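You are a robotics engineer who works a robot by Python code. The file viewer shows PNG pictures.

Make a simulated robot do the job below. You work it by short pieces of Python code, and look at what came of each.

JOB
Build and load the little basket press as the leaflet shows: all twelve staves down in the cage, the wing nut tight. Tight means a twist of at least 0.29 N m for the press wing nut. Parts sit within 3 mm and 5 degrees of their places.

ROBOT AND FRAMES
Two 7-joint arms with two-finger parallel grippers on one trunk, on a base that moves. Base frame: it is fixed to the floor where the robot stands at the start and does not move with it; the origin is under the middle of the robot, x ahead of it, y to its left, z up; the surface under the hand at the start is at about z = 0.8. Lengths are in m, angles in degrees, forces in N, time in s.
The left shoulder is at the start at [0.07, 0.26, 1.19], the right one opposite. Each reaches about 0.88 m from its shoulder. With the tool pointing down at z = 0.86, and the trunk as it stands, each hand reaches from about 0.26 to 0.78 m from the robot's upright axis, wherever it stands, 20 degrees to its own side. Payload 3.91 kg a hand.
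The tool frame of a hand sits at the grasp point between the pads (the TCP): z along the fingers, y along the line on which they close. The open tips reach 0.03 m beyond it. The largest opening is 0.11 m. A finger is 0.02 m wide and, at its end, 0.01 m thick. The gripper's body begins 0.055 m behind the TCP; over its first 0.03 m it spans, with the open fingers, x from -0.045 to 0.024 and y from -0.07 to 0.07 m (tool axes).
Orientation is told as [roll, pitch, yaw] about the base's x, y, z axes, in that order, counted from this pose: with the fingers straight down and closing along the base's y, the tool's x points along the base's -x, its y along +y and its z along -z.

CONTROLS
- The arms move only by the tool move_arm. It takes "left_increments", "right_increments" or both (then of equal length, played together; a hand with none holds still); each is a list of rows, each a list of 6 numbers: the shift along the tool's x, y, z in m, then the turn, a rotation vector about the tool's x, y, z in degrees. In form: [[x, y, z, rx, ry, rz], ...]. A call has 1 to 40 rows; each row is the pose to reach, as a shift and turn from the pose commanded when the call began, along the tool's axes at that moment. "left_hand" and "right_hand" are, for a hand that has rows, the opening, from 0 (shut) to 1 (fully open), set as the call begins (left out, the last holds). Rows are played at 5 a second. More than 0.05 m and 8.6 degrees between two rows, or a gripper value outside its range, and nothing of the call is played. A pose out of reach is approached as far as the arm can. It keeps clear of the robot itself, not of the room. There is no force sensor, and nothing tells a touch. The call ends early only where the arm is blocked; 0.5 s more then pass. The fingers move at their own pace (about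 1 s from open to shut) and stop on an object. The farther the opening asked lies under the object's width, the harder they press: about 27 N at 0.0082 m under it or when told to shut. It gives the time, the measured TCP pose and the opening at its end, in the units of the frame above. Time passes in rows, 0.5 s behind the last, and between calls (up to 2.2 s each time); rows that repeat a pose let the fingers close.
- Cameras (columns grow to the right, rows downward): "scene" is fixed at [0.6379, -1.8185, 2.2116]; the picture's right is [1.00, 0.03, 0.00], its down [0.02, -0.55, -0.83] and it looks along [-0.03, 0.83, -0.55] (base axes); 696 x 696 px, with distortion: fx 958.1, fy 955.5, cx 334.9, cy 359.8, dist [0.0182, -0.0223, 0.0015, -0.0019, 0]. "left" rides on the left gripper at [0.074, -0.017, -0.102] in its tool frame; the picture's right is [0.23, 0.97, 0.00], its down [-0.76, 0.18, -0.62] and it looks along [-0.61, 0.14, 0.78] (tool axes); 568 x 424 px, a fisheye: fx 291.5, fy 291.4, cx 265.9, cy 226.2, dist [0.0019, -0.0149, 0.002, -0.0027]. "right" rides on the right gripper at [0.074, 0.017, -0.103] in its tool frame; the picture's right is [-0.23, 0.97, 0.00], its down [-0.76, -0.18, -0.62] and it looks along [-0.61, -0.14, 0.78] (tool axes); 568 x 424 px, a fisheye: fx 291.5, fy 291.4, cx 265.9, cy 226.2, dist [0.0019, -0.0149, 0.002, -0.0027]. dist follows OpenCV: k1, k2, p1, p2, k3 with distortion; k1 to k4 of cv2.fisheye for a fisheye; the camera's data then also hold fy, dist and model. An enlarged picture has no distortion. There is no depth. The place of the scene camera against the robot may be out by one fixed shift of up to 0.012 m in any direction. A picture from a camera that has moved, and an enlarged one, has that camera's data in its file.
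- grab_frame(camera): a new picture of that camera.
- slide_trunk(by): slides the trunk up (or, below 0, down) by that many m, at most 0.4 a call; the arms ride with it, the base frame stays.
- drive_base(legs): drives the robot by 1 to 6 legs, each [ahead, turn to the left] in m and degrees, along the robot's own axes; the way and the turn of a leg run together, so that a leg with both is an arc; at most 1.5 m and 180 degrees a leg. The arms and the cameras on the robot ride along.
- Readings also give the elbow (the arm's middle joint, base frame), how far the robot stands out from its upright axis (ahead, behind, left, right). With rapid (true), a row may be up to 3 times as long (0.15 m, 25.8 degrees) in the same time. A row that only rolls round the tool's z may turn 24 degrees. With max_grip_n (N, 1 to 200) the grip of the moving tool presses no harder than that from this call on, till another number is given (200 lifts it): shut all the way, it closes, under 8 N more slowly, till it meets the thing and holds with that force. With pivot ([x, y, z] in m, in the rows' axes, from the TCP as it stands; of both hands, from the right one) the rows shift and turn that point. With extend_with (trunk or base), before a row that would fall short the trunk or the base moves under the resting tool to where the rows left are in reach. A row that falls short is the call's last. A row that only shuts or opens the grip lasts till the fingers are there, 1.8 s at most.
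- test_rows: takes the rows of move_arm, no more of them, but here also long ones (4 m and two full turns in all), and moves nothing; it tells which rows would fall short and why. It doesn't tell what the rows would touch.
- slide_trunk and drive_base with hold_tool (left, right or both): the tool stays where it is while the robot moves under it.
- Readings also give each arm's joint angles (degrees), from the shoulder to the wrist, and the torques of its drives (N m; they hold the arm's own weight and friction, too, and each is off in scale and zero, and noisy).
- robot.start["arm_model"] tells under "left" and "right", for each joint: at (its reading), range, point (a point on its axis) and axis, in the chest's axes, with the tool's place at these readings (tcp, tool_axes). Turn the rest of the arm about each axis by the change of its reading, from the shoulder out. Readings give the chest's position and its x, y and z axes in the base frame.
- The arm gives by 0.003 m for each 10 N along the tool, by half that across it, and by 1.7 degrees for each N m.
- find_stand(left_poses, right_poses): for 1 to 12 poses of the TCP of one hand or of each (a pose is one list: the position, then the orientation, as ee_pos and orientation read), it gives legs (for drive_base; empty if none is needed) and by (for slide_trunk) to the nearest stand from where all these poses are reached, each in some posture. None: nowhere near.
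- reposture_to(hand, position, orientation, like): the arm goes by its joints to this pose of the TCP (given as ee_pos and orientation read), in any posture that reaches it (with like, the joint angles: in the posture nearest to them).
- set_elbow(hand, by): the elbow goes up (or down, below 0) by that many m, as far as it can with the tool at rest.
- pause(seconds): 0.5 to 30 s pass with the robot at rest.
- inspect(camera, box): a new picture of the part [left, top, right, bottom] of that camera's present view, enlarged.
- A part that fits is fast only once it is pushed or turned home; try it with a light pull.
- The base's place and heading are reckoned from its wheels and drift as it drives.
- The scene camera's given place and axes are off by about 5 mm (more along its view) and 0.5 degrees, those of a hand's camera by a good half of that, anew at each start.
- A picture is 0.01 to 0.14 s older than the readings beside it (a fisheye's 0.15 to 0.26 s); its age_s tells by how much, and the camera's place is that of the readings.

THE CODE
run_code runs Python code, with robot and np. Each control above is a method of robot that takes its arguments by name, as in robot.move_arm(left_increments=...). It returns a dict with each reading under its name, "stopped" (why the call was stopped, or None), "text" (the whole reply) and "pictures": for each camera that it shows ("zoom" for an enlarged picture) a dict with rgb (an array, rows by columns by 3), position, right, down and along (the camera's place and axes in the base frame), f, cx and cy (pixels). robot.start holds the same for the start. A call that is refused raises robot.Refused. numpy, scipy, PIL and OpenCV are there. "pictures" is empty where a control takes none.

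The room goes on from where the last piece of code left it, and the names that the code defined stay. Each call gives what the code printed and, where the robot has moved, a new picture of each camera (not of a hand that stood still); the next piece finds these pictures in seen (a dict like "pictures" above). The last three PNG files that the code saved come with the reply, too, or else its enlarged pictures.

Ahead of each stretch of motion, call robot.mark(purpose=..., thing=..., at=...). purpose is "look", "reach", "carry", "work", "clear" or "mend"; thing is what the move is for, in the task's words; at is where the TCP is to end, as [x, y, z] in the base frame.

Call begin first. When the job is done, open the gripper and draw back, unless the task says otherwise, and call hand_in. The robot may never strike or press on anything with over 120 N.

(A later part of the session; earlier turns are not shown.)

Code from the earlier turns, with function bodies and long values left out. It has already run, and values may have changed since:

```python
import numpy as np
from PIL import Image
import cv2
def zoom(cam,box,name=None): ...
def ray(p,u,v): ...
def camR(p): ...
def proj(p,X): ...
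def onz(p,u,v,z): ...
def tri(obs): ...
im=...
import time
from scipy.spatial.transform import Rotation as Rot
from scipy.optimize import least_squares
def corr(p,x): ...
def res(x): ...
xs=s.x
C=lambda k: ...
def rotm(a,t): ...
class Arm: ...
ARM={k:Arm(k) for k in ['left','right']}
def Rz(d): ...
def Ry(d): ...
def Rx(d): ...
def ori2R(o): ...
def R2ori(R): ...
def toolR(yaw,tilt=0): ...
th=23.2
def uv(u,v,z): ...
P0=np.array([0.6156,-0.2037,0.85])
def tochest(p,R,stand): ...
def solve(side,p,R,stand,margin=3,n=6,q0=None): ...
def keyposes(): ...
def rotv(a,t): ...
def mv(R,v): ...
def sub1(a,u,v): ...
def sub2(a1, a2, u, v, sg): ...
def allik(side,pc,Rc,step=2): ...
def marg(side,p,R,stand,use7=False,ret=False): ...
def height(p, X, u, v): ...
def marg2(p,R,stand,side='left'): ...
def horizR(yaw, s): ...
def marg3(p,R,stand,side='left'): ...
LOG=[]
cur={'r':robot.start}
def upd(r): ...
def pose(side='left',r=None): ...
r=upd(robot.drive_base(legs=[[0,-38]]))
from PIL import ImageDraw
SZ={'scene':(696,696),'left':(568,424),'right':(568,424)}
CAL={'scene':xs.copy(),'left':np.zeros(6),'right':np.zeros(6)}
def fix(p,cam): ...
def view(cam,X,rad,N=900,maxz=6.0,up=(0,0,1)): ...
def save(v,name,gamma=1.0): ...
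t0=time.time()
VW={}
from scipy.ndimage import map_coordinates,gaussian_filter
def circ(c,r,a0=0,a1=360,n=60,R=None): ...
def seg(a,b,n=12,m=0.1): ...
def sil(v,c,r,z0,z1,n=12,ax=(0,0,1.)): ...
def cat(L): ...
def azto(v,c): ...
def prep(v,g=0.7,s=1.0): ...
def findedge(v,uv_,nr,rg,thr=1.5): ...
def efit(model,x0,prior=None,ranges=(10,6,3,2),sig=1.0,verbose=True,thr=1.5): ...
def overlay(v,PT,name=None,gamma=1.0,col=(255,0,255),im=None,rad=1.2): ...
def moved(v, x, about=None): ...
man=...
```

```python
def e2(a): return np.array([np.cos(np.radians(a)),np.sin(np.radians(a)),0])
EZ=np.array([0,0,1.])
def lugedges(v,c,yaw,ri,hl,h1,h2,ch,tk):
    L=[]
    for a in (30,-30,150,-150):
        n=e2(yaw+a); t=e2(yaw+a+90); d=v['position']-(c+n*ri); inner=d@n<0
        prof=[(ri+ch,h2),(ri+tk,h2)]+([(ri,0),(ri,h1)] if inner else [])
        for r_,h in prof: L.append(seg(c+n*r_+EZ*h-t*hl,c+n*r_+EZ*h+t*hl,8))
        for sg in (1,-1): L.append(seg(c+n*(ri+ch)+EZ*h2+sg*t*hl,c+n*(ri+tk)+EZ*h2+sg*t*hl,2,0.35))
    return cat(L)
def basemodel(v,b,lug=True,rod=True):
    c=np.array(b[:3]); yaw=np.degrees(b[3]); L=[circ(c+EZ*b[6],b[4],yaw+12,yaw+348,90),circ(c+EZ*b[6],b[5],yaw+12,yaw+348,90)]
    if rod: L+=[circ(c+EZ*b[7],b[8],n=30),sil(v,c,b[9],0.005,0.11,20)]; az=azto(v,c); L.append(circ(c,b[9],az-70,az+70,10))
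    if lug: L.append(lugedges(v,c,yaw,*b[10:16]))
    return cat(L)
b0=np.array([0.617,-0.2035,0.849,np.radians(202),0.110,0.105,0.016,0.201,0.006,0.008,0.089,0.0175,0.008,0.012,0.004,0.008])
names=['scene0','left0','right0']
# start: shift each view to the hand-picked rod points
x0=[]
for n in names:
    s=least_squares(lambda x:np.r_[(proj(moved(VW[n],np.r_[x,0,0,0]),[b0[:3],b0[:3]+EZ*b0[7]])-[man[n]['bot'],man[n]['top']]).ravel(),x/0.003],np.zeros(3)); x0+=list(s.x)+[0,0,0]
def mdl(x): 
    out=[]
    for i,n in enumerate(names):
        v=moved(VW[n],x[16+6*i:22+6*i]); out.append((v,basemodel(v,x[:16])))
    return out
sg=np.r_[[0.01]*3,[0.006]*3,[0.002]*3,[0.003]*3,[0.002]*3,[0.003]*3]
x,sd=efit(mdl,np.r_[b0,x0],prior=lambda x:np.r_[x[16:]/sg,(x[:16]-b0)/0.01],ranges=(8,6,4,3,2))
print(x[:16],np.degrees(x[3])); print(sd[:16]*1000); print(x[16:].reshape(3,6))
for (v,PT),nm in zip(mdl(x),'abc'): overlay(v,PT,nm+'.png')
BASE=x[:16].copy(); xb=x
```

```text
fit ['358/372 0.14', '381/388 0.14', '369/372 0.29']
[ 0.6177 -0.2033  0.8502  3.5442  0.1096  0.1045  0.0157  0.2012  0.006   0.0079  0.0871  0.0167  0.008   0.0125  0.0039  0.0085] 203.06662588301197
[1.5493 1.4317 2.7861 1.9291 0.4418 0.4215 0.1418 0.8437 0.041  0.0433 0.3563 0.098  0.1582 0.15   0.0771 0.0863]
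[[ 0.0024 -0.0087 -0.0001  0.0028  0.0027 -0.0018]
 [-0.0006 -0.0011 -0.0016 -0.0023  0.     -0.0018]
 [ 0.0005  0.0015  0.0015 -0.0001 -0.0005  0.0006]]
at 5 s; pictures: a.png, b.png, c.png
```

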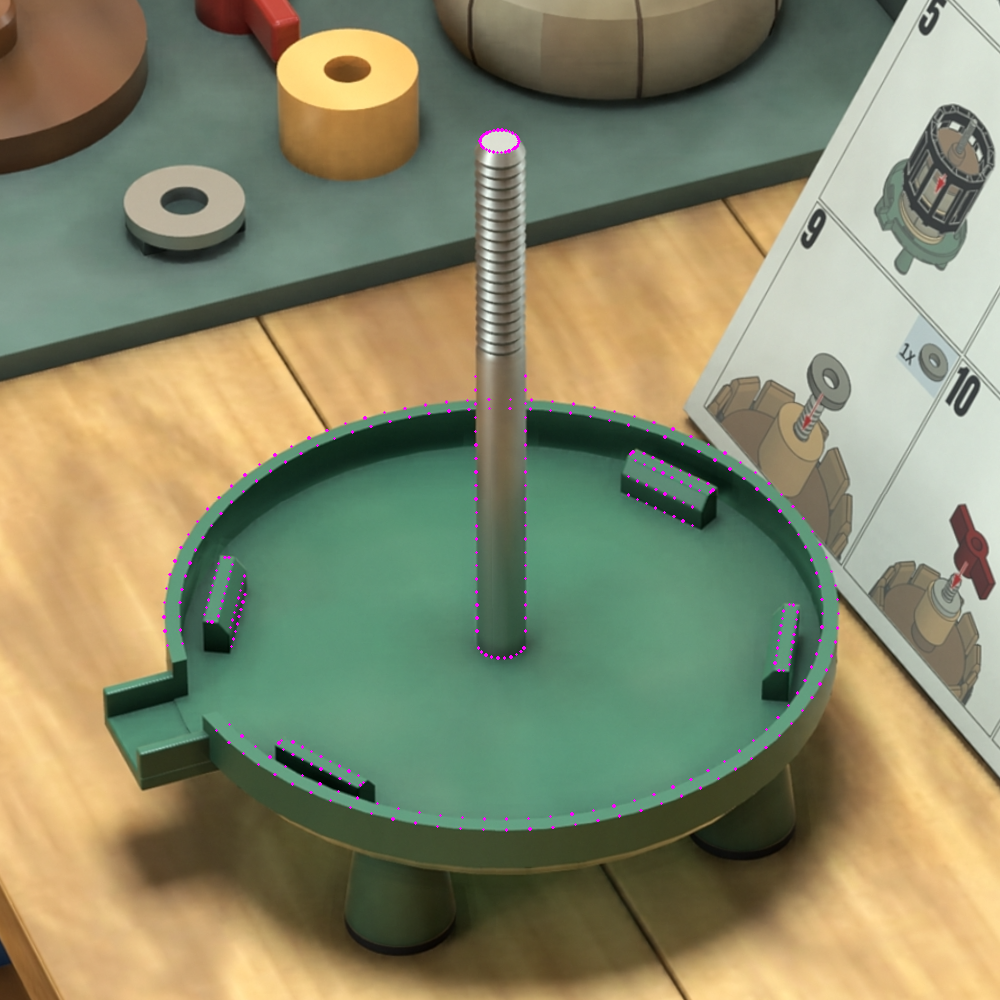

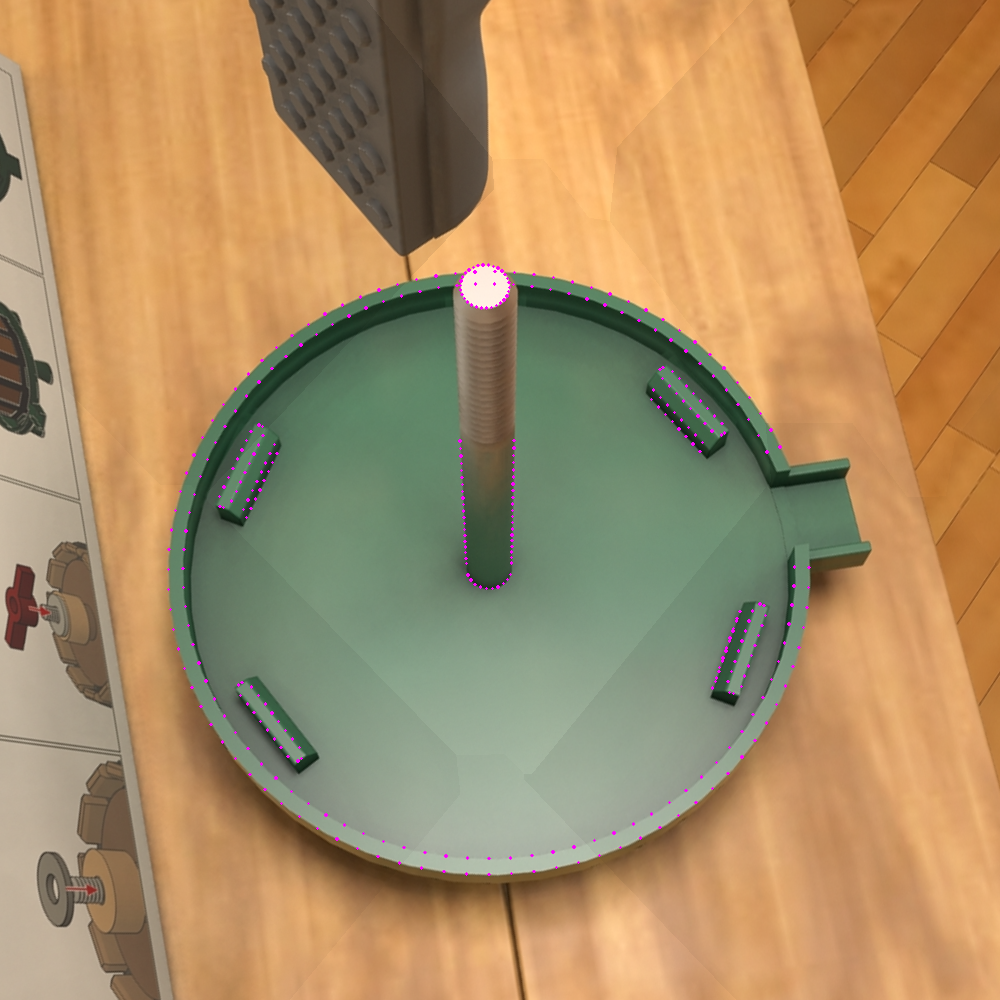

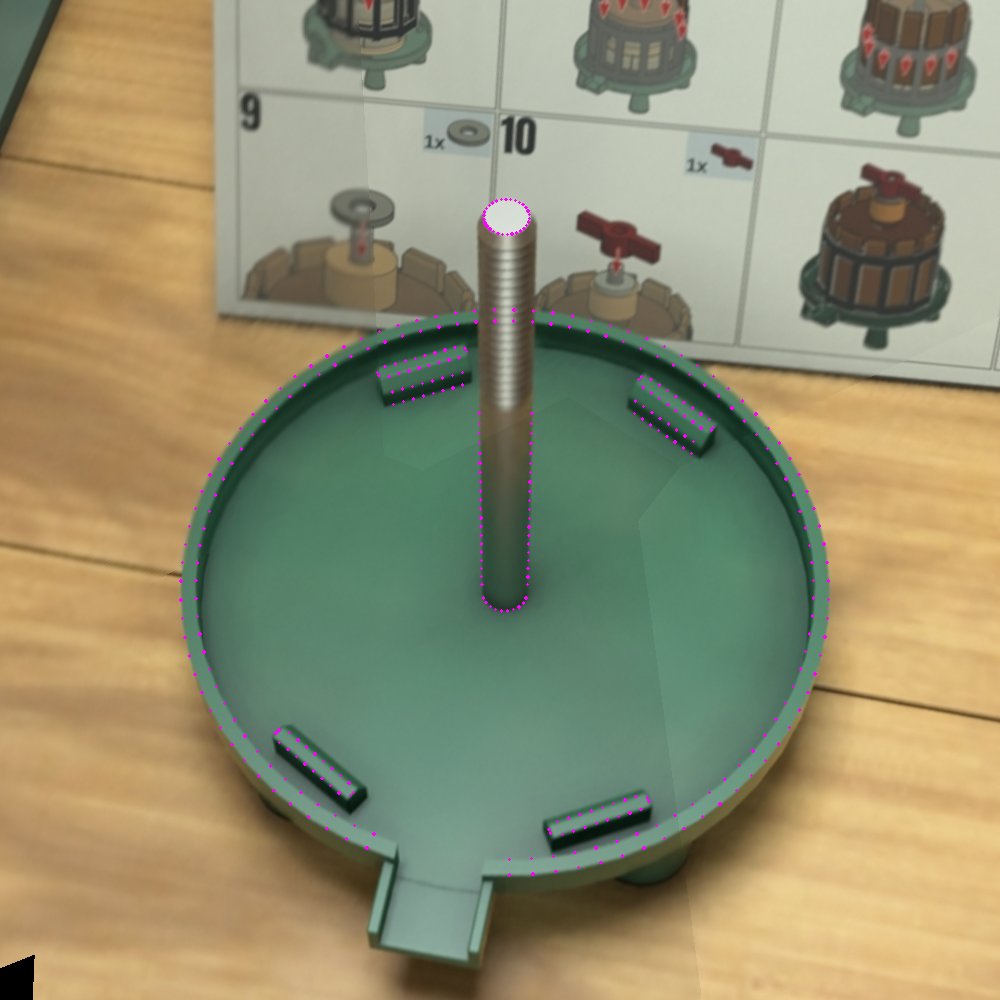

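```python
# fold the scene correction in
d=xb[16:22]; CAL['scene']=np.r_[CAL['scene'][:3]+d[:3],(Rot.from_rotvec(d[3:])*Rot.from_rotvec(CAL['scene'][3:])).as_rotvec()]
P0=BASE[:3].copy(); BYAW=np.degrees(BASE[3])
p,R=pose('left')
VW['lf1']=view('left',p+R@[0,-0.055,0.005],0.045,N=700,up=-R[:,2]); save(VW['lf1'],'a.png',0.7)
VW['lf2']=view('left',p+R@[0,0.055,0.005],0.045,N=700,up=-R[:,2]); save(VW['lf2'],'b.png',0.7)
VW['sg']=view('scene',p+R@[0.01,0,-0.06],0.12,N=800); 
def fingerpts(p,R,w):
    L=[]
    for s in (1,-1):
        for x_ in (0.01,-0.01):
            L.append(seg(p+R@[x_,s*w/2,-0.03],p+R@[x_,s*w/2,0.03],13,0))
        L.append(seg(p+R@[-0.01,s*w/2,0.03],p+R@[0.01,s*w/2,0.03],6,0)); L.append(seg(p+R@[0.01,s*w/2,0.03],p+R@[0.01,s*(w/2+0.01),0.03],4,0))
    return cat(L)
F=fingerpts(p,R,0.11)
overlay(VW['lf1'],F,'a.png',0.7);overlay(VW['lf2'],F,'b.png',0.7);overlay(VW['sg'],F,'c.png',0.8);
```

```text
at 5 s; pictures: a.png, b.png, c.png
```

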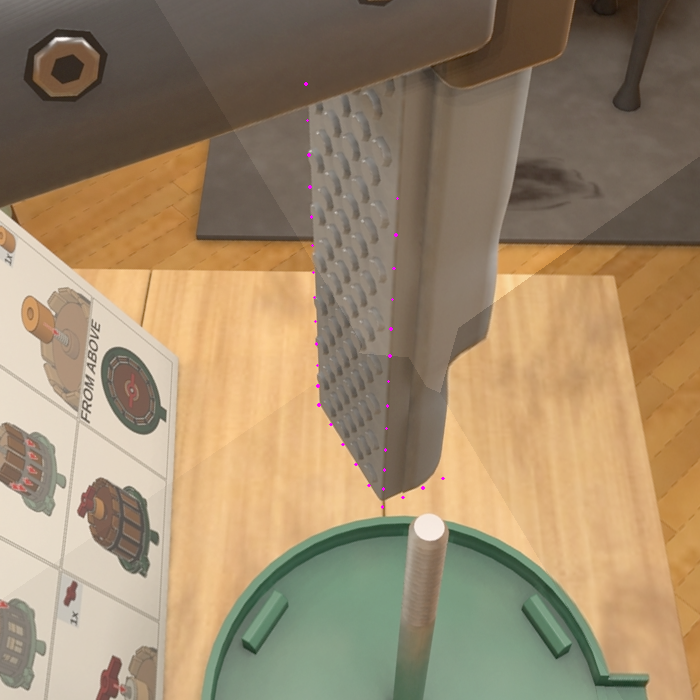

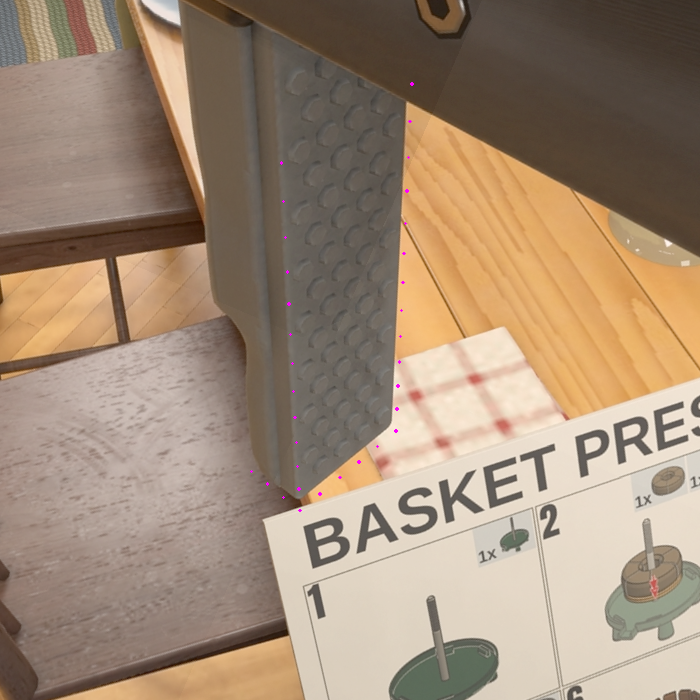

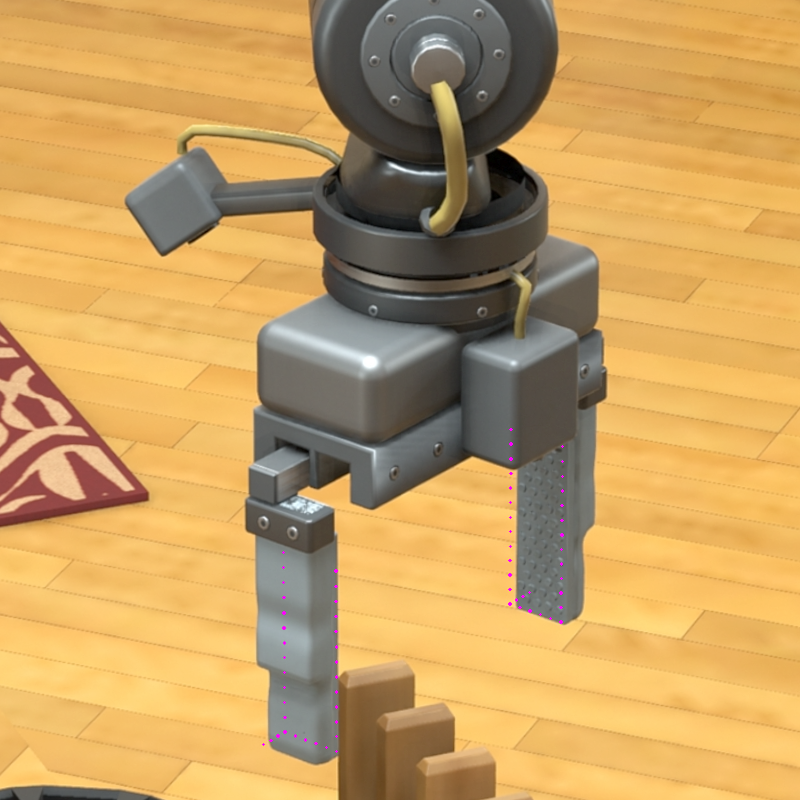

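```python
def rows_for(poses,start,side='left'):
    p0,R0_=start; rows=[]
    for p,R in poses: rows.append([float(a) for a in np.r_[R0_.T@(np.array(p)-p0),np.degrees(Rot.from_matrix(R0_.T@R).as_rotvec())]])
    return rows
def test(poses,side='left'):
    r=robot.test_rows(**{side+'_increments':rows_for(poses,pose(side))}); return r['text']
def discmodel(v,c,rd,td,rh,hh,ri,ch=0.003,R=None,hole=True,arc=(0,360)):
    # c: centre of the disc's top face
    ax=EZ if R is None else R[:,2]; c=np.array(c); az=azto(v,c)
    L=[circ(c,rd,az+arc[0],az+arc[1],70,R),circ(c-ax*td,rd,az-70,az+70,25,R),circ(c+ax*hh,ri,n=30,R=R),circ(c,rh,az-70,az+70,15,R)]
    return cat(L)
VW['smats']=view('scene',[0.35,0.31,0.83],0.16,N=1100)
v=VW['smats']
for k,c,td in (('mat1',[0.2926,0.441,0.818],0.008),('mat2',[0.3514,0.3094,0.818],0.008),('plate',[0.4103,0.1721,0.826],0.016)):
    im=overlay(v,discmodel(v,c,0.066,td,0.0186,0.016,0.0088),im=None if k=='mat1' else im)
im.save('a.png')
st=(0,0,-38.2,1.387)
for y in range(-150,-30,10):
    R=toolR(y,43); print(y,*[ (round(m),np.round(q)) for m,q in [marg3(np.array(c)-R[:,2]*0.02,R,st) for c in ([0.2926,0.441,0.83],[0.351,0.309,0.83])]])
```

```text
-150 (59, array([ -7.,  79., -88.,  79., -14.,  40., -29.])) (54, array([ 15.,  78., -89.,  90., -30.,  29., -21.]))
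-140 (55, array([-11.,  79., -92.,  77.,   2.,  44., -15.])) (54, array([ -9.,  79., -66.,  90., -26.,  31., -16.]))
-130 (51, array([-15.,  77., -95.,  74.,  20.,  46.,   0.])) (53, array([-10.,  80., -73.,  91., -10.,  32.,  -4.]))
-120 (46, array([-20.,  74., -97.,  70.,  38.,  45.,  17.])) (53, array([ -4.,  80., -88.,  91.,   8.,  32.,   9.]))
-110 (36, array([-29.,  72., -89.,  67.,  48.,  44.,  29.])) (53, array([ -6.,  80., -92.,  91.,  22.,  30.,  19.]))
-100 (34, array([136., 111., 111.,  67.,  46.,  44.,  32.])) (52, array([-14.,  78., -89.,  91.,  32.,  26.,  27.]))
-90 (32, array([131., 114., 115.,  67.,  52.,  41.,  41.])) (44, array([-22.,  76., -84.,  92.,  40.,  22.,  34.]))
-80 (28, array([127., 117., 119.,  67.,  56.,  37.,  48.])) (37, array([-29.,  74., -79.,  93.,  46.,  17.,  39.]))
-70 (24, array([125., 120., 121.,  68.,  60.,  32.,  54.])) (32, array([-33.,  72., -77.,  95.,  52.,  11.,  44.]))
-60 (22, array([122., 122., 124.,  71.,  62.,  27.,  58.])) (30, array([136., 112., 117.,  97.,  52.,   7.,  46.]))
-50 (20, array([121., 124., 126.,  74.,  64.,  21.,  62.])) (28, array([134., 115., 119., 100.,  56.,   1.,  48.]))
-40 (18, array([120., 126., 127.,  77.,  66.,  14.,  65.])) (24, array([133., 118., 120., 102.,  60.,  -5.,  50.]))
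at 5 s; pictures: a.png
```

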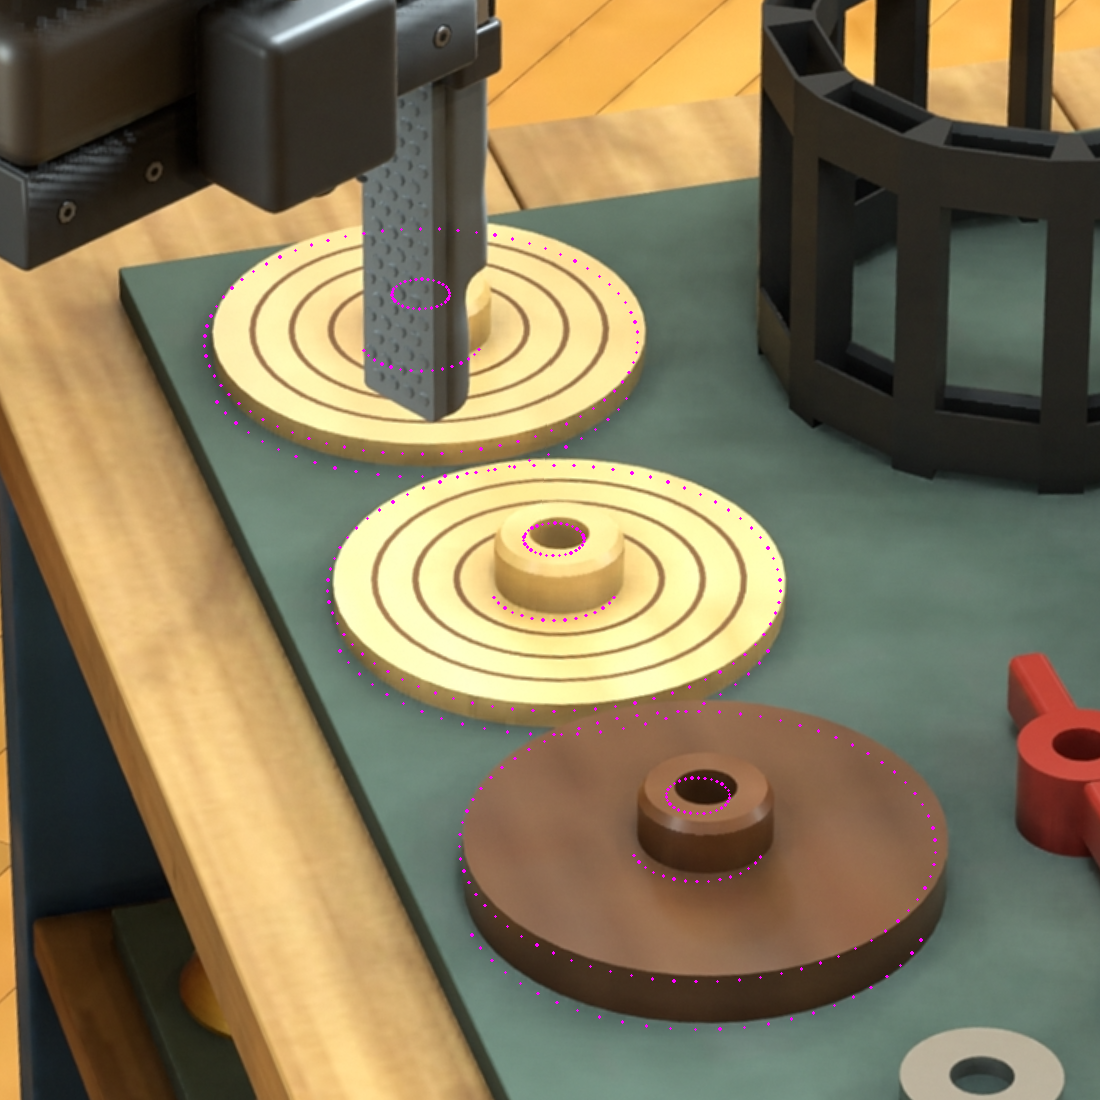

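```python
from scipy.spatial.transform import Slerp
CMD={'left':(np.array([0.6334,-0.0381,1.3178]),toolR(-38.1)),'right':(np.array([0.384,-0.455,1.3565]),toolR(-38.1))}
def rinterp(Ra,Rb,s): return Ra@Rot.from_rotvec(s*Rot.from_matrix(Ra.T@Rb).as_rotvec()).as_matrix()
def plan(wps,start,vmax=0.046,wmax=8.0,acc=0.35,blend=0.04,vend=None):
    """wps: list of (p,R[,v]); returns poses at 5 Hz along a path with rounded corners and eased ends"""
    W=[(np.array(start[0],float),start[1],vmax)]+[(np.array(w[0],float),w[1],w[2] if len(w)>2 else vmax) for w in wps]
    n=len(W)-1; Ls=[max(np.linalg.norm(W[i+1][0]-W[i][0]),np.degrees(Rot.from_matrix(W[i][1].T@W[i+1][1]).magnitude())*0.046/8,1e-5) for i in range(n)]
    def at(i,s): return W[i][0]+s*(W[i+1][0]-W[i][0]),rinterp(W[i][1],W[i+1][1],s)
    bl=blend if np.ndim(blend) else [blend]*n
    b=[0]+[min(bl[i],0.49*Ls[i],0.49*Ls[i+1]) for i in range(n-1)]+[0]
    D=[]
    for i in range(n):
        s0,s1=b[i]/Ls[i],1-b[i+1]/Ls[i]
        for s in np.linspace(s0,s1,max(12,int(Ls[i]/0.004)),endpoint=(i==n-1)): D.append(at(i,s)+(W[i+1][2],))
        if i<n-1 and b[i+1]>0:
            for t in np.linspace(0,1,14,endpoint=False):
                A=at(i,s1+t*(1-s1)); B=at(i+1,t*b[i+1]/Ls[i+1]); D.append((A[0]+t*(B[0]-A[0]),rinterp(A[1],B[1],t),W[i+1][2] if t<0.5 else W[i+2][2]))
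    dp=np.array([np.linalg.norm(D[k+1][0]-D[k][0]) for k in range(len(D)-1)]); da=np.array([np.degrees(Rot.from_matrix(D[k][1].T@D[k+1][1]).magnitude()) for k in range(len(D)-1)])
    ds=np.maximum(np.maximum(dp,da*0.046/wmax),1e-9); vl=np.array([min(d[2],0.046) for d in D]); a=acc*0.046
    vl[0]=min(vl[0],0.004); vl[-1]=min(vl[-1],0.002)
    for k in range(1,len(D)): vl[k]=min(vl[k],np.sqrt(vl[k-1]**2+2*a*ds[k-1]))
    for k in range(len(D)-2,-1,-1): vl[k]=min(vl[k],np.sqrt(vl[k+1]**2+2*a*ds[k]))
    T=np.r_[0,np.cumsum(ds/((vl[1:]+vl[:-1])/2))]; N=max(1,int(np.ceil(T[-1]-1e-6))); out=[]
    for t in np.linspace(0,T[-1],N+1)[1:]:
        k=min(np.searchsorted(T,t)-1,len(D)-2); s=np.clip((t-T[k])/(T[k+1]-T[k]),0,1); out.append((D[k][0]+s*(D[k+1][0]-D[k][0]),rinterp(D[k][1],D[k+1][1],s)))
    out[-1]=(W[-1][0],W[-1][1]); return out
def test(poses,side='left'):
    return robot.test_rows(**{side+'_increments':rows_for(poses,CMD[side])})['text']
def report(side='left'):
    r=cur['r']; p,R=pose(side); pc,Rc=CMD[side]
    print('t',r['time_s'],'stopped',r['stopped'],'pos',p,'err mm',np.round((p-pc)*1000,1),'rot',np.round(np.degrees(Rot.from_matrix(R@Rc.T).as_rotvec()),2),'w',r[side+'_width'])
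    print('   q',r[side+'_joint angles'],'tau',r[side+'_joint torques'],'chest',r['chest position'])
def play(poses,side='left',hand=None,hold=0,quiet=False,**kw):
    poses=list(poses)+[poses[-1]]*hold; assert len(poses)<=40,len(poses)
    a={side+'_increments':rows_for(poses,CMD[side])}
    if hand is not None: a[side+'_hand']=float(hand)
    r=upd(robot.move_arm(**a,**kw)); CMD[side]=poses[-1]; LOG[-1]['cmd']=poses[-1]
    if not quiet: report(side)
    if r['stopped']: print(r['text']); raise RuntimeError('stopped: %s'%r['stopped'])
    return r
def go(wps,side='left',hand=None,hold=0,pk={},**kw): return play(plan(wps,CMD[side],**pk),side,hand,hold,**kw)
def fitdisc(v,c,dims,free=(0,1),**kw):
    c=np.array(c,float)
    def m(x):
        cc=c.copy(); cc[list(free)]=x; return [(v,discmodel(v,cc,*dims,**kw))]
    x,sd=efit(m,c[list(free)],ranges=(14,8,4,2)); c[list(free)]=x; return c
v=VW['smats']
for k,c,td in (('mat2',[0.3525,0.313,0.818],0.008),('plate',[0.4125,0.176,0.826],0.016)):
    x,sd=efit(lambda x:[(v,discmodel(v,[x[0],x[1],c[2]],*x[2:]))],[c[0],c[1],0.066,td,0.0186,0.016,0.0088],ranges=(8,5,3,2)); print(k,x)
TILT=43
def hubpose(c,yaw,tilt=TILT,gap=0.0015,ahead=0.001):
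    # c: centre of the disc's top; the fingers' lowest corner goes 'gap' above the disc
    R=toolR(yaw,tilt); corner=np.array(c)+EZ*gap-e2(yaw)*ahead; return corner-R@[0.01,0,0.03],R
MAT1=np.array([0.2945,0.446,0.818])
g=hubpose(MAT1,-88); pre=(g[0]+[0,0,0.05],g[1]); hi=hubpose(P0+EZ*0.225,-70); lo=hubpose(P0+EZ*0.009,-70)
path=plan([pre],CMD['left']); print(len(path))
print(test(path))
print(test(path[1::2]+[pre,g,(g[0]+[0,0,0.1],g[1]),(0.5*(g[0]+hi[0])+[0,0,0.1],hi[1]),hi,lo]))
```

```text
fit ['134/140 0.13']
mat2 [0.3523 0.3134 0.066  0.0078 0.0189 0.0159 0.0086]
fit ['140/140 0.08']
plate [0.4118 0.1768 0.0674 0.0157 0.0188 0.016  0.0086]
19
left hand would fall short: row 7, 8, 9, 10, 11, 12, 13, 14, 15, 16, 17, 18, 19 (row 7: joint 3, 4 at its end (1 is at the shoulder); short by 0.021 m and 2.0 degrees; another posture of the arm reaches the last pose; with extend_with the robot looks for a place from which the rows are in reach)
left hand would fall short: row 4, 5, 6, 7, 8, 9, 10, 11, 12, 13, 14 (row 4: joint 3, 4 at its end (1 is at the shoulder); short by 0.066 m and 6.0 degrees; another posture of the arm reaches the last pose; with extend_with the robot looks for a place from which the rows are in reach)
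at 5 s; pictures: scene
```

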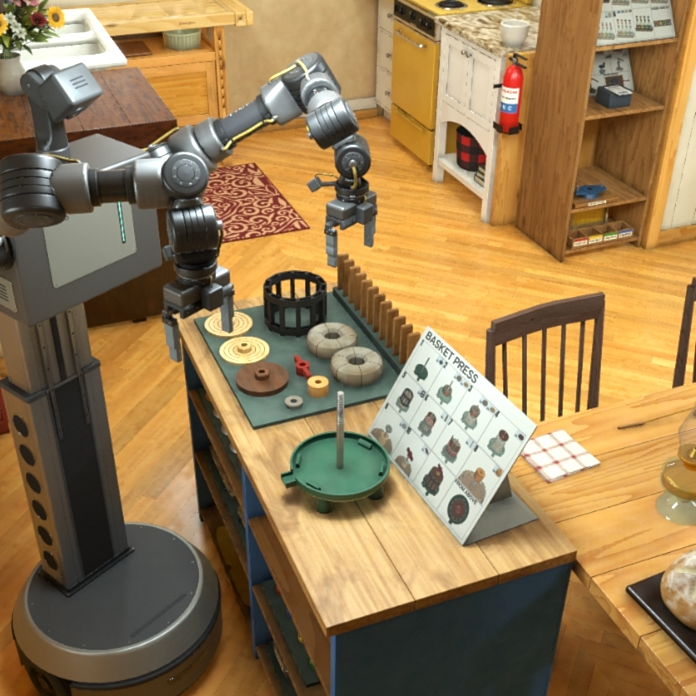

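```python
for via in [([0.55,0.18,1.06],-65,15),([0.52,0.22,1.04],-80,20),([0.58,0.2,1.05],-85,20),([0.5,0.15,1.02],-60,10)]:
    path=plan([(via[0],toolR(*via[1:])),(pre[0]+[0.01,-0.02,0.04],pre[1]),pre],CMD['left'],blend=0.1); print(via,len(path))
    print(test(path))
    print(test(path[1::2]+[pre,g,(g[0]+[0,0,0.1],g[1]),([0.5,0.12,1.0],toolR(-80,43)),hi,lo]))
```

```text
([0.55, 0.18, 1.06], -65, 15) 20
every row is in reach
left hand would fall short: row 15, 16 (row 15: joint 3, 5 at its end (1 is at the shoulder); short by 0.312 m and 10.0 degrees; another posture of the arm reaches the last pose; with extend_with the robot looks for a place from which the rows are in reach)
([0.52, 0.22, 1.04], -80, 20) 20
every row is in reach
left hand would fall short: row 15, 16 (row 15: joint 3, 5 at its end (1 is at the shoulder); short by 0.312 m and 10.0 degrees; another posture of the arm reaches the last pose; with extend_with the robot looks for a place from which the rows are in reach)
([0.58, 0.2, 1.05], -85, 20) 20
every row is in reach
left hand would fall short: row 15, 16 (row 15: joint 3, 5 at its end (1 is at the shoulder); short by 0.312 m and 10.0 degrees; another posture of the arm reaches the last pose; with extend_with the robot looks for a place from which the rows are in reach)
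([0.5, 0.15, 1.02], -60, 10) 20
every row is in reach
left hand would fall short: row 15, 16 (row 15: joint 3, 5 at its end (1 is at the shoulder); short by 0.312 m and 10.0 degrees; another posture of the arm reaches the last pose; with extend_with the robot looks for a place from which the rows are in reach)
at 5 s; pictures: scene
```

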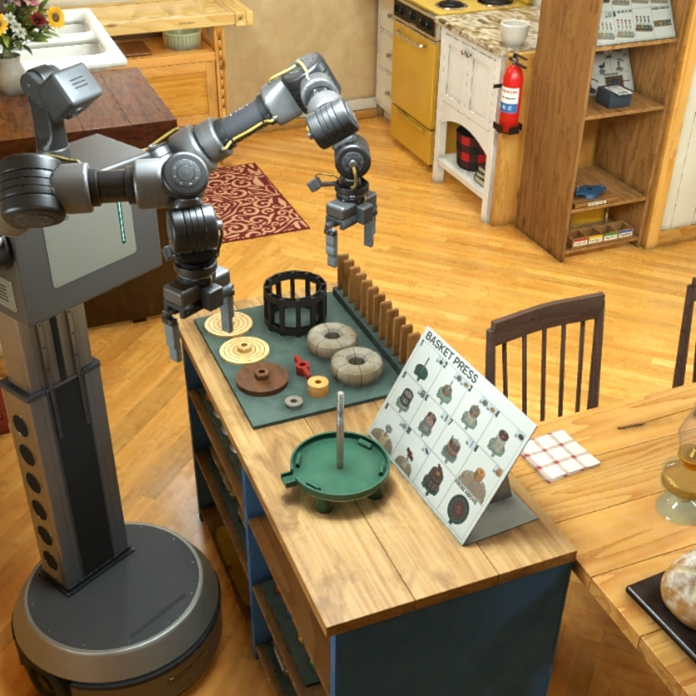

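```python
def stand_now():
    c=cur['r']['chest position']; return (0,0,-38.15,c[2])
def postures(p,R,step=12,st=None):
    pc,Rc=tochest(p,R,st or stand_now()); q,m,D=allik('left',pc,Rc,step=step); ok=m.min(1)>0
    for a in q[ok]:
        Ps=ARM['left'].fk(np.radians(a),True)[2]; el=Rz(-38.15)@Ps[3]+[0,0,(st or stand_now())[3]]
        print('    ',np.round(a).astype(int),'elbow',np.round(el,2))
for n,P in dict(pre=pre,mid=([0.5,0.12,1.0],toolR(-80,43)),hi=hi,lo=lo).items(): print(n); postures(*P)
def simik(poses,q0,st=None,k=0.0,show=1):
    q=np.radians(q0); A=ARM['left']; out=[]
    for i,(p,R) in enumerate(poses):
        q,e=A.ik(*tochest(p,R,st or stand_now()),q); out.append(np.degrees(q))
        if show and i%show==0: print(i,np.round(np.degrees(q)).astype(int),round(e*1000))
    return out
path=plan([([0.52,0.22,1.04],toolR(-80,20)),(pre[0]+[0.01,-0.02,0.04],pre[1]),pre],CMD['left'],blend=0.1)
path2=plan([(g[0]+[0,0,0.1],g[1]),([0.5,0.12,1.0],toolR(-80,43)),hi],g)
o=simik(path+[g]+path2,cur['r']['left_joint angles'],show=2)
```

```text
pre
     [-58  72 -64  76  60  37  43] elbow [0.34 0.51 1.3 ]
     [-41  72 -90  73  72  31  49] elbow [0.36 0.5  1.28]
     [ -24   70 -118   68   84   23   55] elbow [0.37 0.48 1.25]
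     [ 112  144 -139   72  -72   31  -31] elbow [0.16 0.51 1.26]
     [ 107  141 -146   76  -60   37  -24] elbow [0.17 0.52 1.28]
     [109 110 137  79  48  41  36] elbow [0.33 0.52 1.32]
     [122 108 116  76  60  37  43] elbow [0.34 0.51 1.3 ]
     [139 108  90  73  72  31  49] elbow [0.36 0.5  1.28]
     [156 110  62  68  84  23  55] elbow [0.37 0.48 1.25]
mid
     [-30  42  33 125 -72 -11  48] elbow [0.29 0.44 1.14]
     [-36  49  28 126 -60 -10  49] elbow [0.31 0.47 1.18]
     [-42  56  23 126 -48  -9  50] elbow [0.33 0.48 1.22]
     [-48  64  19 126 -36  -8  51] elbow [0.35 0.49 1.26]
     [-54  72  16 126 -24  -8  52] elbow [0.38 0.49 1.3 ]
     [-63  79  16 126 -12  -7  53] elbow [0.41 0.48 1.33]
     [ 89  39 145 125  84 -12  61] elbow [0.59 0.19 1.36]
     [  86   93 -142  126    0   -7   54] elbow [0.45 0.46 1.36]
     [-44  96 -22 126  12  -7  55] elbow [0.48 0.43 1.39]
     [-59 104 -16 126  24  -8  56] elbow [0.51 0.4  1.4 ]
hi
     [  30  -22   26  111   12 -104  -65] elbow [ 0.3  -0.06  1.09]
     [  29  -18   19  111   24 -105  -70] elbow [ 0.31 -0.05  1.08]
     [  29  -14   13  110   36 -105  -75] elbow [ 0.32 -0.03  1.08]
     [  29  -10    7  109   48 -107  -80] elbow [ 0.34 -0.01  1.07]
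     [  29   -6    0  108   60 -108  -85] elbow [0.36 0.   1.07]
     [  30   -1   -6  107   72 -110  -89] elbow [0.38 0.02 1.08]
     [  32    4  -14  105   84 -113  -93] elbow [0.41 0.04 1.08]
     [ 46  40 -36 107 -72 -35  91] elbow [0.54 0.19 1.2 ]
     [ 56  46 -55 108 -60 -31  95] elbow [0.56 0.21 1.25]
     [ 69  50 -77 109 -48 -27 100] elbow [0.58 0.22 1.3 ]
     [  84   50 -100  110  -36  -25  105] elbow [0.59 0.21 1.36]
     [  97   46 -121  111  -24  -23  110] elbow [0.59 0.19 1.41]
     [ 107   40 -139  111  -12  -22  115] elbow [0.59 0.16 1.45]
     [111 -13 145 108  60 -31 145] elbow [ 0.45 -0.11  1.5 ]
     [105 -21 131 107  72 -35 150] elbow [ 0.43 -0.15  1.46]
lo
     [ 18  -9  32  80 -48 -61 -16] elbow [0.3  0.04 1.04]
     [ 23 -20  48  82 -36 -70 -43] elbow [ 0.27 -0.02  1.06]
     [ 16  10   2  80 -48 -45  16] elbow [0.36 0.14 1.04]
     [ 23  30 -33  82 -36 -31  43] elbow [0.45 0.2  1.09]
     [ 37  39 -63  83 -24 -24  61] elbow [0.5  0.21 1.14]
     [ 52  41 -92  84 -12 -21  76] elbow [0.54 0.19 1.2 ]
     [  67   38 -120   84    0  -20   90] elbow [0.57 0.15 1.25]
     [  78   30 -144   84   12  -21  105] elbow [0.58 0.1  1.29]
     [ 79 -14 139  80  48 -45 164] elbow [ 0.45 -0.12  1.29]
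0 [ 132   42 -122   99  -83   29  139] 0
2 [ 131   53 -122  113  -79   21  138] 0
4 [ 130   67 -125  126  -76   10  130] 0
6 [ 128   83 -129  133  -74   -1  112] 0
8 [ 126  101 -131  133  -73   -7   86] 0
10 [ 122  121 -128  129  -73   -7   57] 0
12 [ 116  137 -123  122  -72    0   32] 0
14 [ 111  146 -123  110  -71   11    9] 0
16 [ 106  147 -130   93  -68   25  -13] 0
18 [ 109  143 -140   76  -68   33  -27] 0
20 [ 121  142 -147   59  -73   32  -39] 0
22 [ 115  144 -139   69  -75   30  -34] 0
24 [ 105  147 -130   92  -69   29  -15] 0
26 [ 108  147 -129  107  -64   20    3] 0
28 [ 117  144 -131  118  -63   10   20] 0
30 [ 128  139 -138  124  -62    0   35] 0
32 [ 150  138 -147  126  -73  -11   48] 0
34 [ 166  147 -147  127  -84  -18   55] 34
36 [ 170  147 -147  131  -84  -18   61] 96
38 [ 170  147 -147  136  -84  -19   68] 175
40 [ 170  147 -147  139  -84  -20   73] 235
at 5 s; pictures: none, as the robot has not moved
```

```python
back=[(g[0]+[0,0,0.1],g[1]),([0.5,0.12,1.0],toolR(-80,43)),hi,lo]
for vias in [[([0.55,0.02,0.97],-45,43),([0.42,0.22,0.93],-70,43)],
             [([0.55,0.02,0.97],-20,43),([0.40,0.22,0.92],-50,43)],
             [([0.52,0.05,0.95],-38,30),([0.36,0.24,0.92],-60,43)],
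             [([0.52,0.05,0.95],-80,43),([0.36,0.24,0.92],-88,43)],
             [([0.50,0.05,0.93],-38,0),([0.33,0.24,0.91],-60,20)],
             ]:
    W=[(np.array(a),toolR(b,c)) for a,b,c in vias]
    path=plan(W+[pre],CMD['left'],blend=0.1); print(vias,len(path))
    o=simik(path,cur['r']['left_joint angles'],show=0); print(np.round(o[len(o)//3]),np.round(o[2*len(o)//3]),np.round(o[-1]))
    print(test(path[1::2]+[pre,g]+back))
```

```text
[([0.55, 0.02, 0.97], -45, 43), ([0.42, 0.22, 0.93], -70, 43)] 22
[  87.   68. -125.  132.  -28.  -48.  121.] [  35.   85. -141.  117.   50.   -1.   43.] [ -24.   70. -118.   68.   84.   23.   55.]
every row is in reach
[([0.55, 0.02, 0.97], -20, 43), ([0.4, 0.22, 0.92], -50, 43)] 22
[ 101.   47. -147.  133.  -40.  -59.  172.] [   6.   78. -117.  122.   67.  -14.   43.] [ -24.   70. -118.   68.   84.   23.   55.]
left hand would fall short: row 3, 4, 5 (row 3: joint 5, 7 at its end (1 is at the shoulder); short by 0.031 m and 4.0 degrees; another posture of the arm reaches the last pose; with extend_with the robot looks for a place from which the rows are in reach)
[([0.52, 0.05, 0.95], -38, 30), ([0.36, 0.24, 0.92], -60, 43)] 22
[  98.   60. -128.  133.  -53.  -39.  153.] [  20.   77. -135.  123.   67.  -13.   40.] [ -24.   70. -118.   68.   84.   23.   55.]
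every row is in reach
[([0.52, 0.05, 0.95], -80, 43), ([0.36, 0.24, 0.92], -88, 43)] 22
[  94.   77. -128.  129.  -26.  -22.   93.] [  45.   85. -147.  117.   39.    5.   33.] [ -24.   70. -118.   68.   84.   23.   55.]
every row is in reach
[([0.5, 0.05, 0.93], -38, 0), ([0.33, 0.24, 0.91], -60, 20)] 22
[ 101.   51. -128.  123.  -61.   -9.  157.] [  37.   80. -135.  134.   33.  -42.   53.] [ -24.   70. -118.   68.   84.   23.   55.]
every row is in reach
at 5 s; pictures: scene
```

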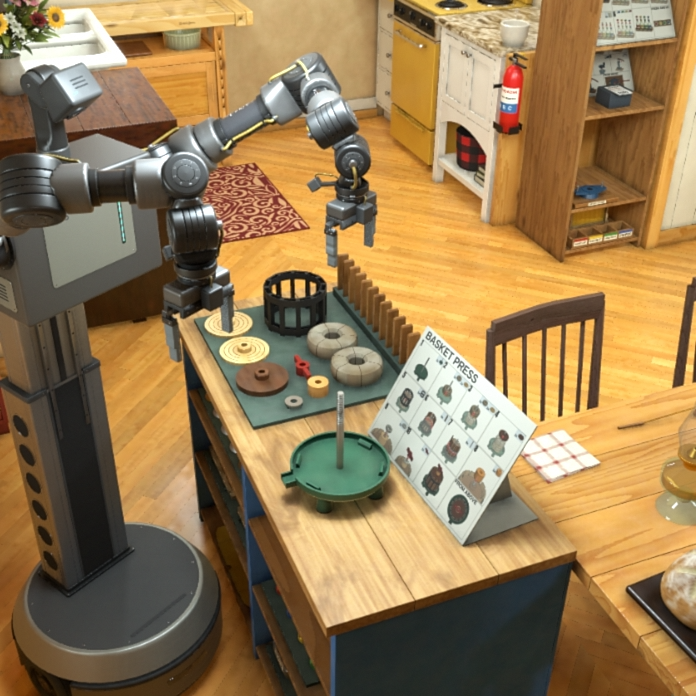

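```python
Sg=fix(robot.grab_frame(camera='scene')['pictures']['scene'],'scene'); Lg=fix(robot.grab_frame(camera='left')['pictures']['left'],'left')
LBL=onz(Sg,367,433,0.805); LBR=onz(Sg,462,546,0.805); LTL,e=tri([(Sg,427,326),(Lg,373,183)]); LTR=LTL+LBR-LBL
print(LBL,LBR,LTL,e,LTR,proj(Sg,LTR),onz(Lg,286,82,0.805))
def boxpts(lo,hi,st=0.008):
    ax=[np.linspace(a,b,max(2,int(np.ceil((b-a)/st))+1)) for a,b in zip(lo,hi)]
    G=np.stack(np.meshgrid(*ax,indexing='ij'),-1).reshape(-1,3); m=(np.isclose(G,lo)|np.isclose(G,hi)).any(1); return G[m]
def grippts(w):
    L={}
    f=[]
    for s in (1,-1):
        for lo,hi in (([-0.01,w/2,0.008],[0.01,w/2+0.01,0.03]),([-0.01,w/2,-0.045],[0.01,w/2+0.015,0.008]),([-0.012,w/2,-0.07],[0.012,w/2+0.017,-0.043])):
            b=boxpts(lo,hi,0.005); b[:,1]*=s; f.append(b)
    L['finger']=np.concatenate(f)
    cy=np.concatenate([circ([0,0,z],r,n=24)[0] for z,r in ((-0.11,0.033),(-0.125,0.036),(-0.14,0.036),(-0.16,0.04),(-0.175,0.048),(-0.19,0.05),(-0.21,0.046),(-0.23,0.03))])
    L['body']=np.concatenate([boxpts([-0.024,-0.056,-0.105],[0.024,0.056,-0.055],0.006),boxpts([-0.046,-0.016,-0.099],[-0.024,0.016,-0.058],0.004),cy])
    L['cam']=np.concatenate([boxpts([0.064,-0.034,-0.13],[0.099,0.0,-0.097]),boxpts([0.03,-0.02,-0.128],[0.07,-0.003,-0.112])])
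    return L
def sdcyl(P,c,r,z0,z1):
    a=np.hypot(P[:,0]-c[0],P[:,1]-c[1])-r; b=np.maximum(z0-P[:,2],P[:,2]-z1); return np.minimum(np.maximum(a,b),0)+np.hypot(np.maximum(a,0),np.maximum(b,0))
def sdbox(P,c,R,h):
    q=np.abs((P-c)@R)-h; return np.linalg.norm(np.maximum(q,0),axis=1)+np.minimum(q.max(1),0)
la=LBR-LBL; lb=LTL-LBL; lR=np.stack([la/np.linalg.norm(la),lb/np.linalg.norm(lb),np.cross(la,lb)/np.linalg.norm(np.cross(la,lb))],1)
OB={'table':lambda P:sdbox(P,uv(0.59,-0.18,0.405),Rz(th),np.array([0.275,0.62,0.405])),
 'leaflet':lambda P:sdbox(P,(LBL+LTR)/2,lR,np.array([np.linalg.norm(la)/2,np.linalg.norm(lb)/2,0.004])),
 'cage':lambda P:sdcyl(P,[0.4775,0.479],0.091,0.8,0.924),
 'staves':lambda P:sdbox(P,uv(0.805,0.113,0.875),Rz(th),np.array([0.018,0.228,0.075])),
 'tray':lambda P:sdcyl(P,P0,0.11,0.8,0.866),'rod':lambda P:sdcyl(P,P0,0.008,0.8,P0[2]+0.2012),
 'bag1':lambda P:sdcyl(P,[0.651,0.217],0.067,0.8,0.856),'bag2':lambda P:sdcyl(P,[0.586,0.333],0.067,0.8,0.856),
 'mat1':lambda P:sdcyl(P,MAT1,0.019,0.8,0.834),'mat2':lambda P:sdcyl(P,[0.3523,0.3134],0.019,0.8,0.834),'plate':lambda P:sdcyl(P,[0.4118,0.1768],0.067,0.8,0.842),
 'block':lambda P:sdcyl(P,[0.556,0.133],0.026,0.8,0.843),'nut':lambda P:sdcyl(P,[0.512,0.218],0.05,0.8,0.838)}
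def clear(poses,w,held=None,lim=0.03,skip=()):
    G=grippts(w)
    if held is not None: G['held']=held
    res={}
    for i,(p,R) in enumerate(poses):
        for gn,Pt in G.items():
            Pw=p+Pt@R.T
            for on,f in OB.items():
                if on in skip: continue
                d=f(Pw).min()
                if d<lim and d<res.get((gn,on),(9,))[0]: res[(gn,on)]=(d,i)
    print('clear:',{'%s-%s'%k:(round(d*1000,1),i) for k,(d,i) in res.items()},'of',len(poses))
W=[(np.array([0.55,0.02,0.99]),toolR(-50,43)),(np.array([0.38,0.22,0.94]),toolR(-75,43))]
path=plan(W+[pre],CMD['left'],blend=0.1); clear(path+[g],0.065)
print(test(path[1::2]+[pre,g]+back))
```

```text
[ 0.6791 -0.0223  0.805 ] [ 0.8731 -0.3932  0.805 ] [0.8127 0.0504 1.064 ] [np.float64(0.0019670613917372464), np.float64(0.001967061391737206)] [ 1.0067 -0.3205  1.064 ] [537.0166 425.5406] [ 0.6826 -0.015   0.805 ]
clear: {'body-cage': (np.float64(23.4), 17), 'finger-table': (np.float64(9.5), 21), 'finger-mat1': (np.float64(13.5), 21)} of 22
every row is in reach
at 5 s; pictures: scene
```

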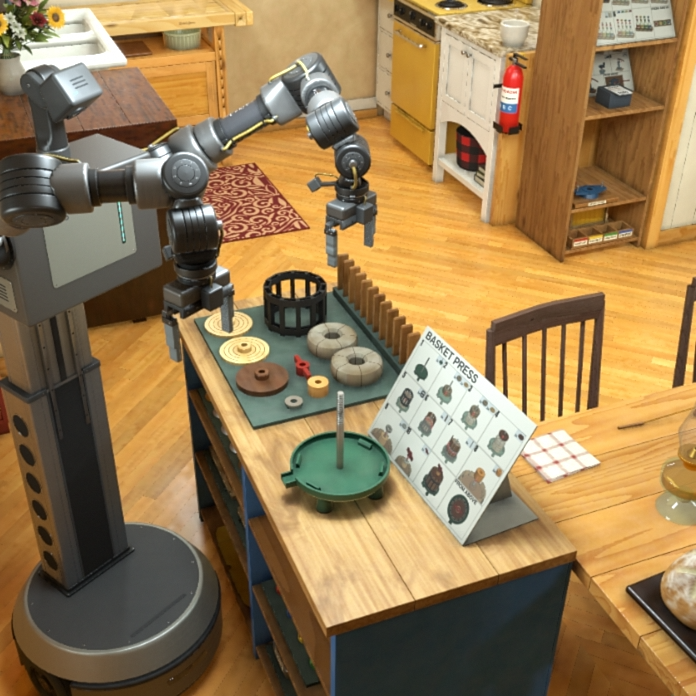

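```python
VW['l0_bags']=view('left',[0.62,0.2,0.84],0.16,N=900)
VW['l0_staves']=view('left',uv(0.8,0.08,0.9),0.2,N=1100)
VW['s_cage']=view('scene',[0.477,0.479,0.87],0.12,N=800)
VW['s_bags']=view('scene',[0.58,0.22,0.84],0.16,N=900)
VW['s_staves']=view('scene',uv(0.8,0.11,0.89),0.2,N=1100)
robot.mark(purpose='reach',thing='first press mat',at=[float(a) for a in g[0]])
r=play(path,hand=0.6)
```

```text
t 10.2 stopped None pos [0.2926 0.4566 0.8974] err mm [-1.4 -3.5 -0.9] rot [-0.31  0.13  0.06] w 0.0658
   q [-33.7, 71.9, -101.2, 71.4, 76.4, 28.5, 51.1] tau [-7.26, 19.19, -3.39, 0.44, 1.26, 0.39, -0.07] chest [-0.0002, 0.0, 1.3875]
at 10 s; pictures: scene, left, 114_zoom.png, 115_zoom.png, 116_zoom.png
```

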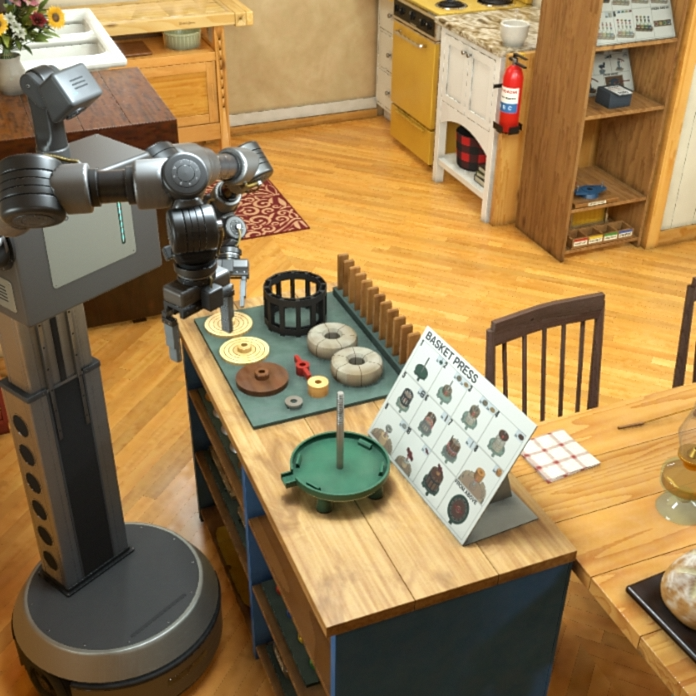

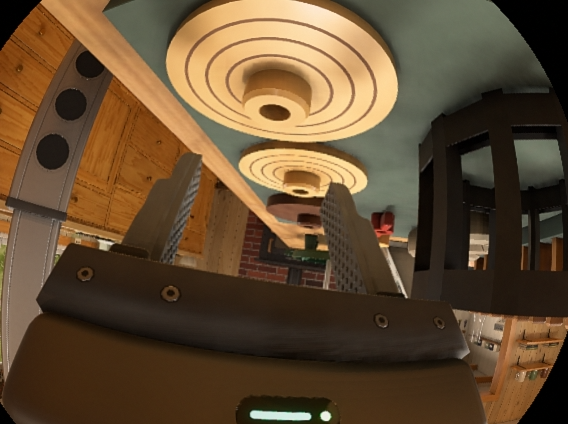

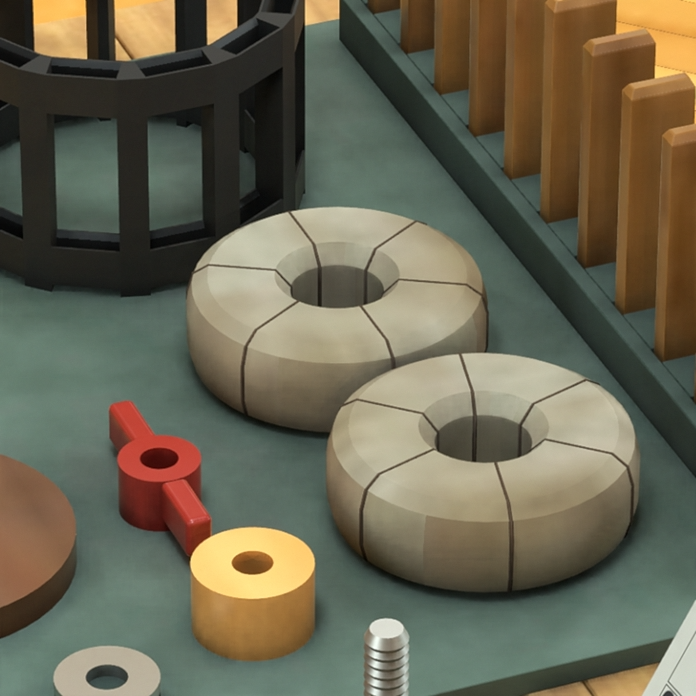

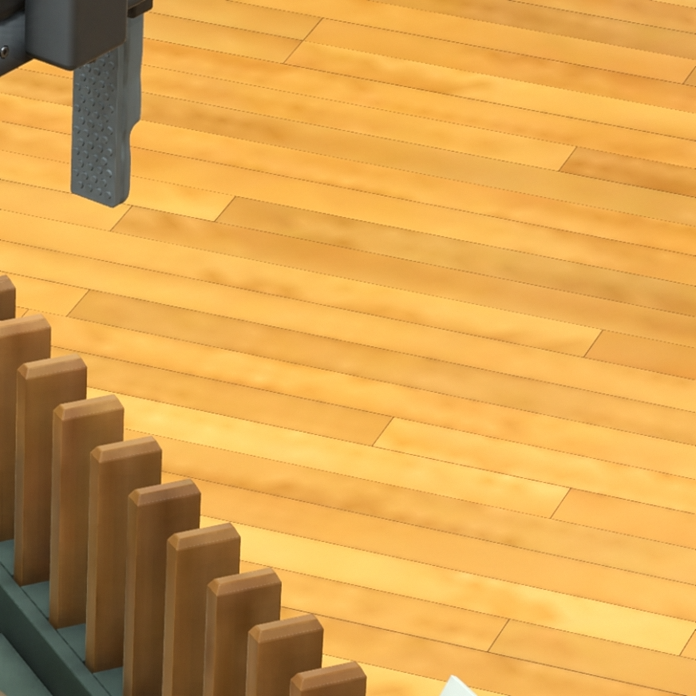

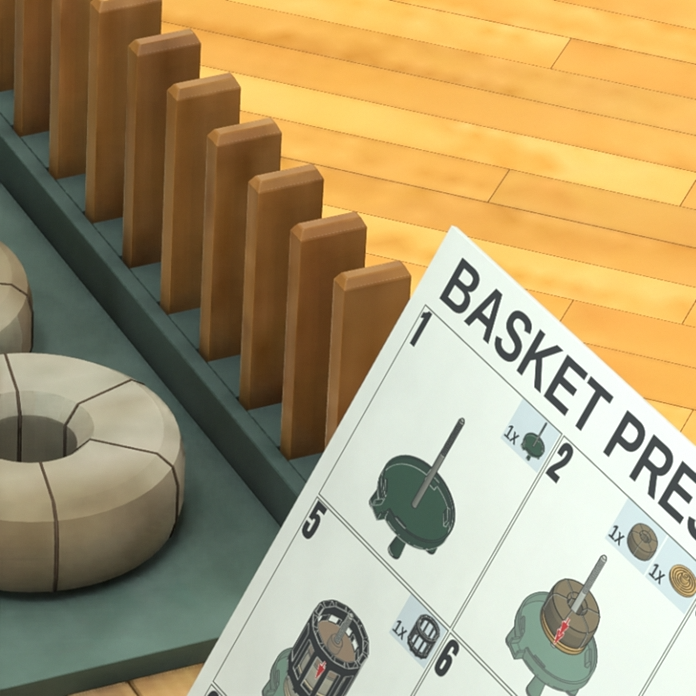

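```python
p,R=pose('left')
VW['l1_mat']=v=view('left',MAT1+[0,0,0.004],0.075,N=900,maxz=2.5)
VW['l1_f']=vf=view('left',p+R@[0,0,0.02],0.05,N=1000,up=-R[:,2],maxz=4)
MATD=(0.066,0.0078,0.0189,0.0159,0.0086)
x,sd=efit(lambda x:[(v,discmodel(v,x,*MATD))],MAT1,ranges=(30,15,8,4,2)); print(x,sd)
overlay(v,discmodel(v,x,*MATD),'a.png'); overlay(vf,fingerpts(p,R,0.0658),'b.png',0.7);
```

```text
fit ['38/140 1.02']
[0.2935 0.4455 0.8201] [0.0001 0.0001 0.0001]
at 10 s; pictures: a.png, b.png
```

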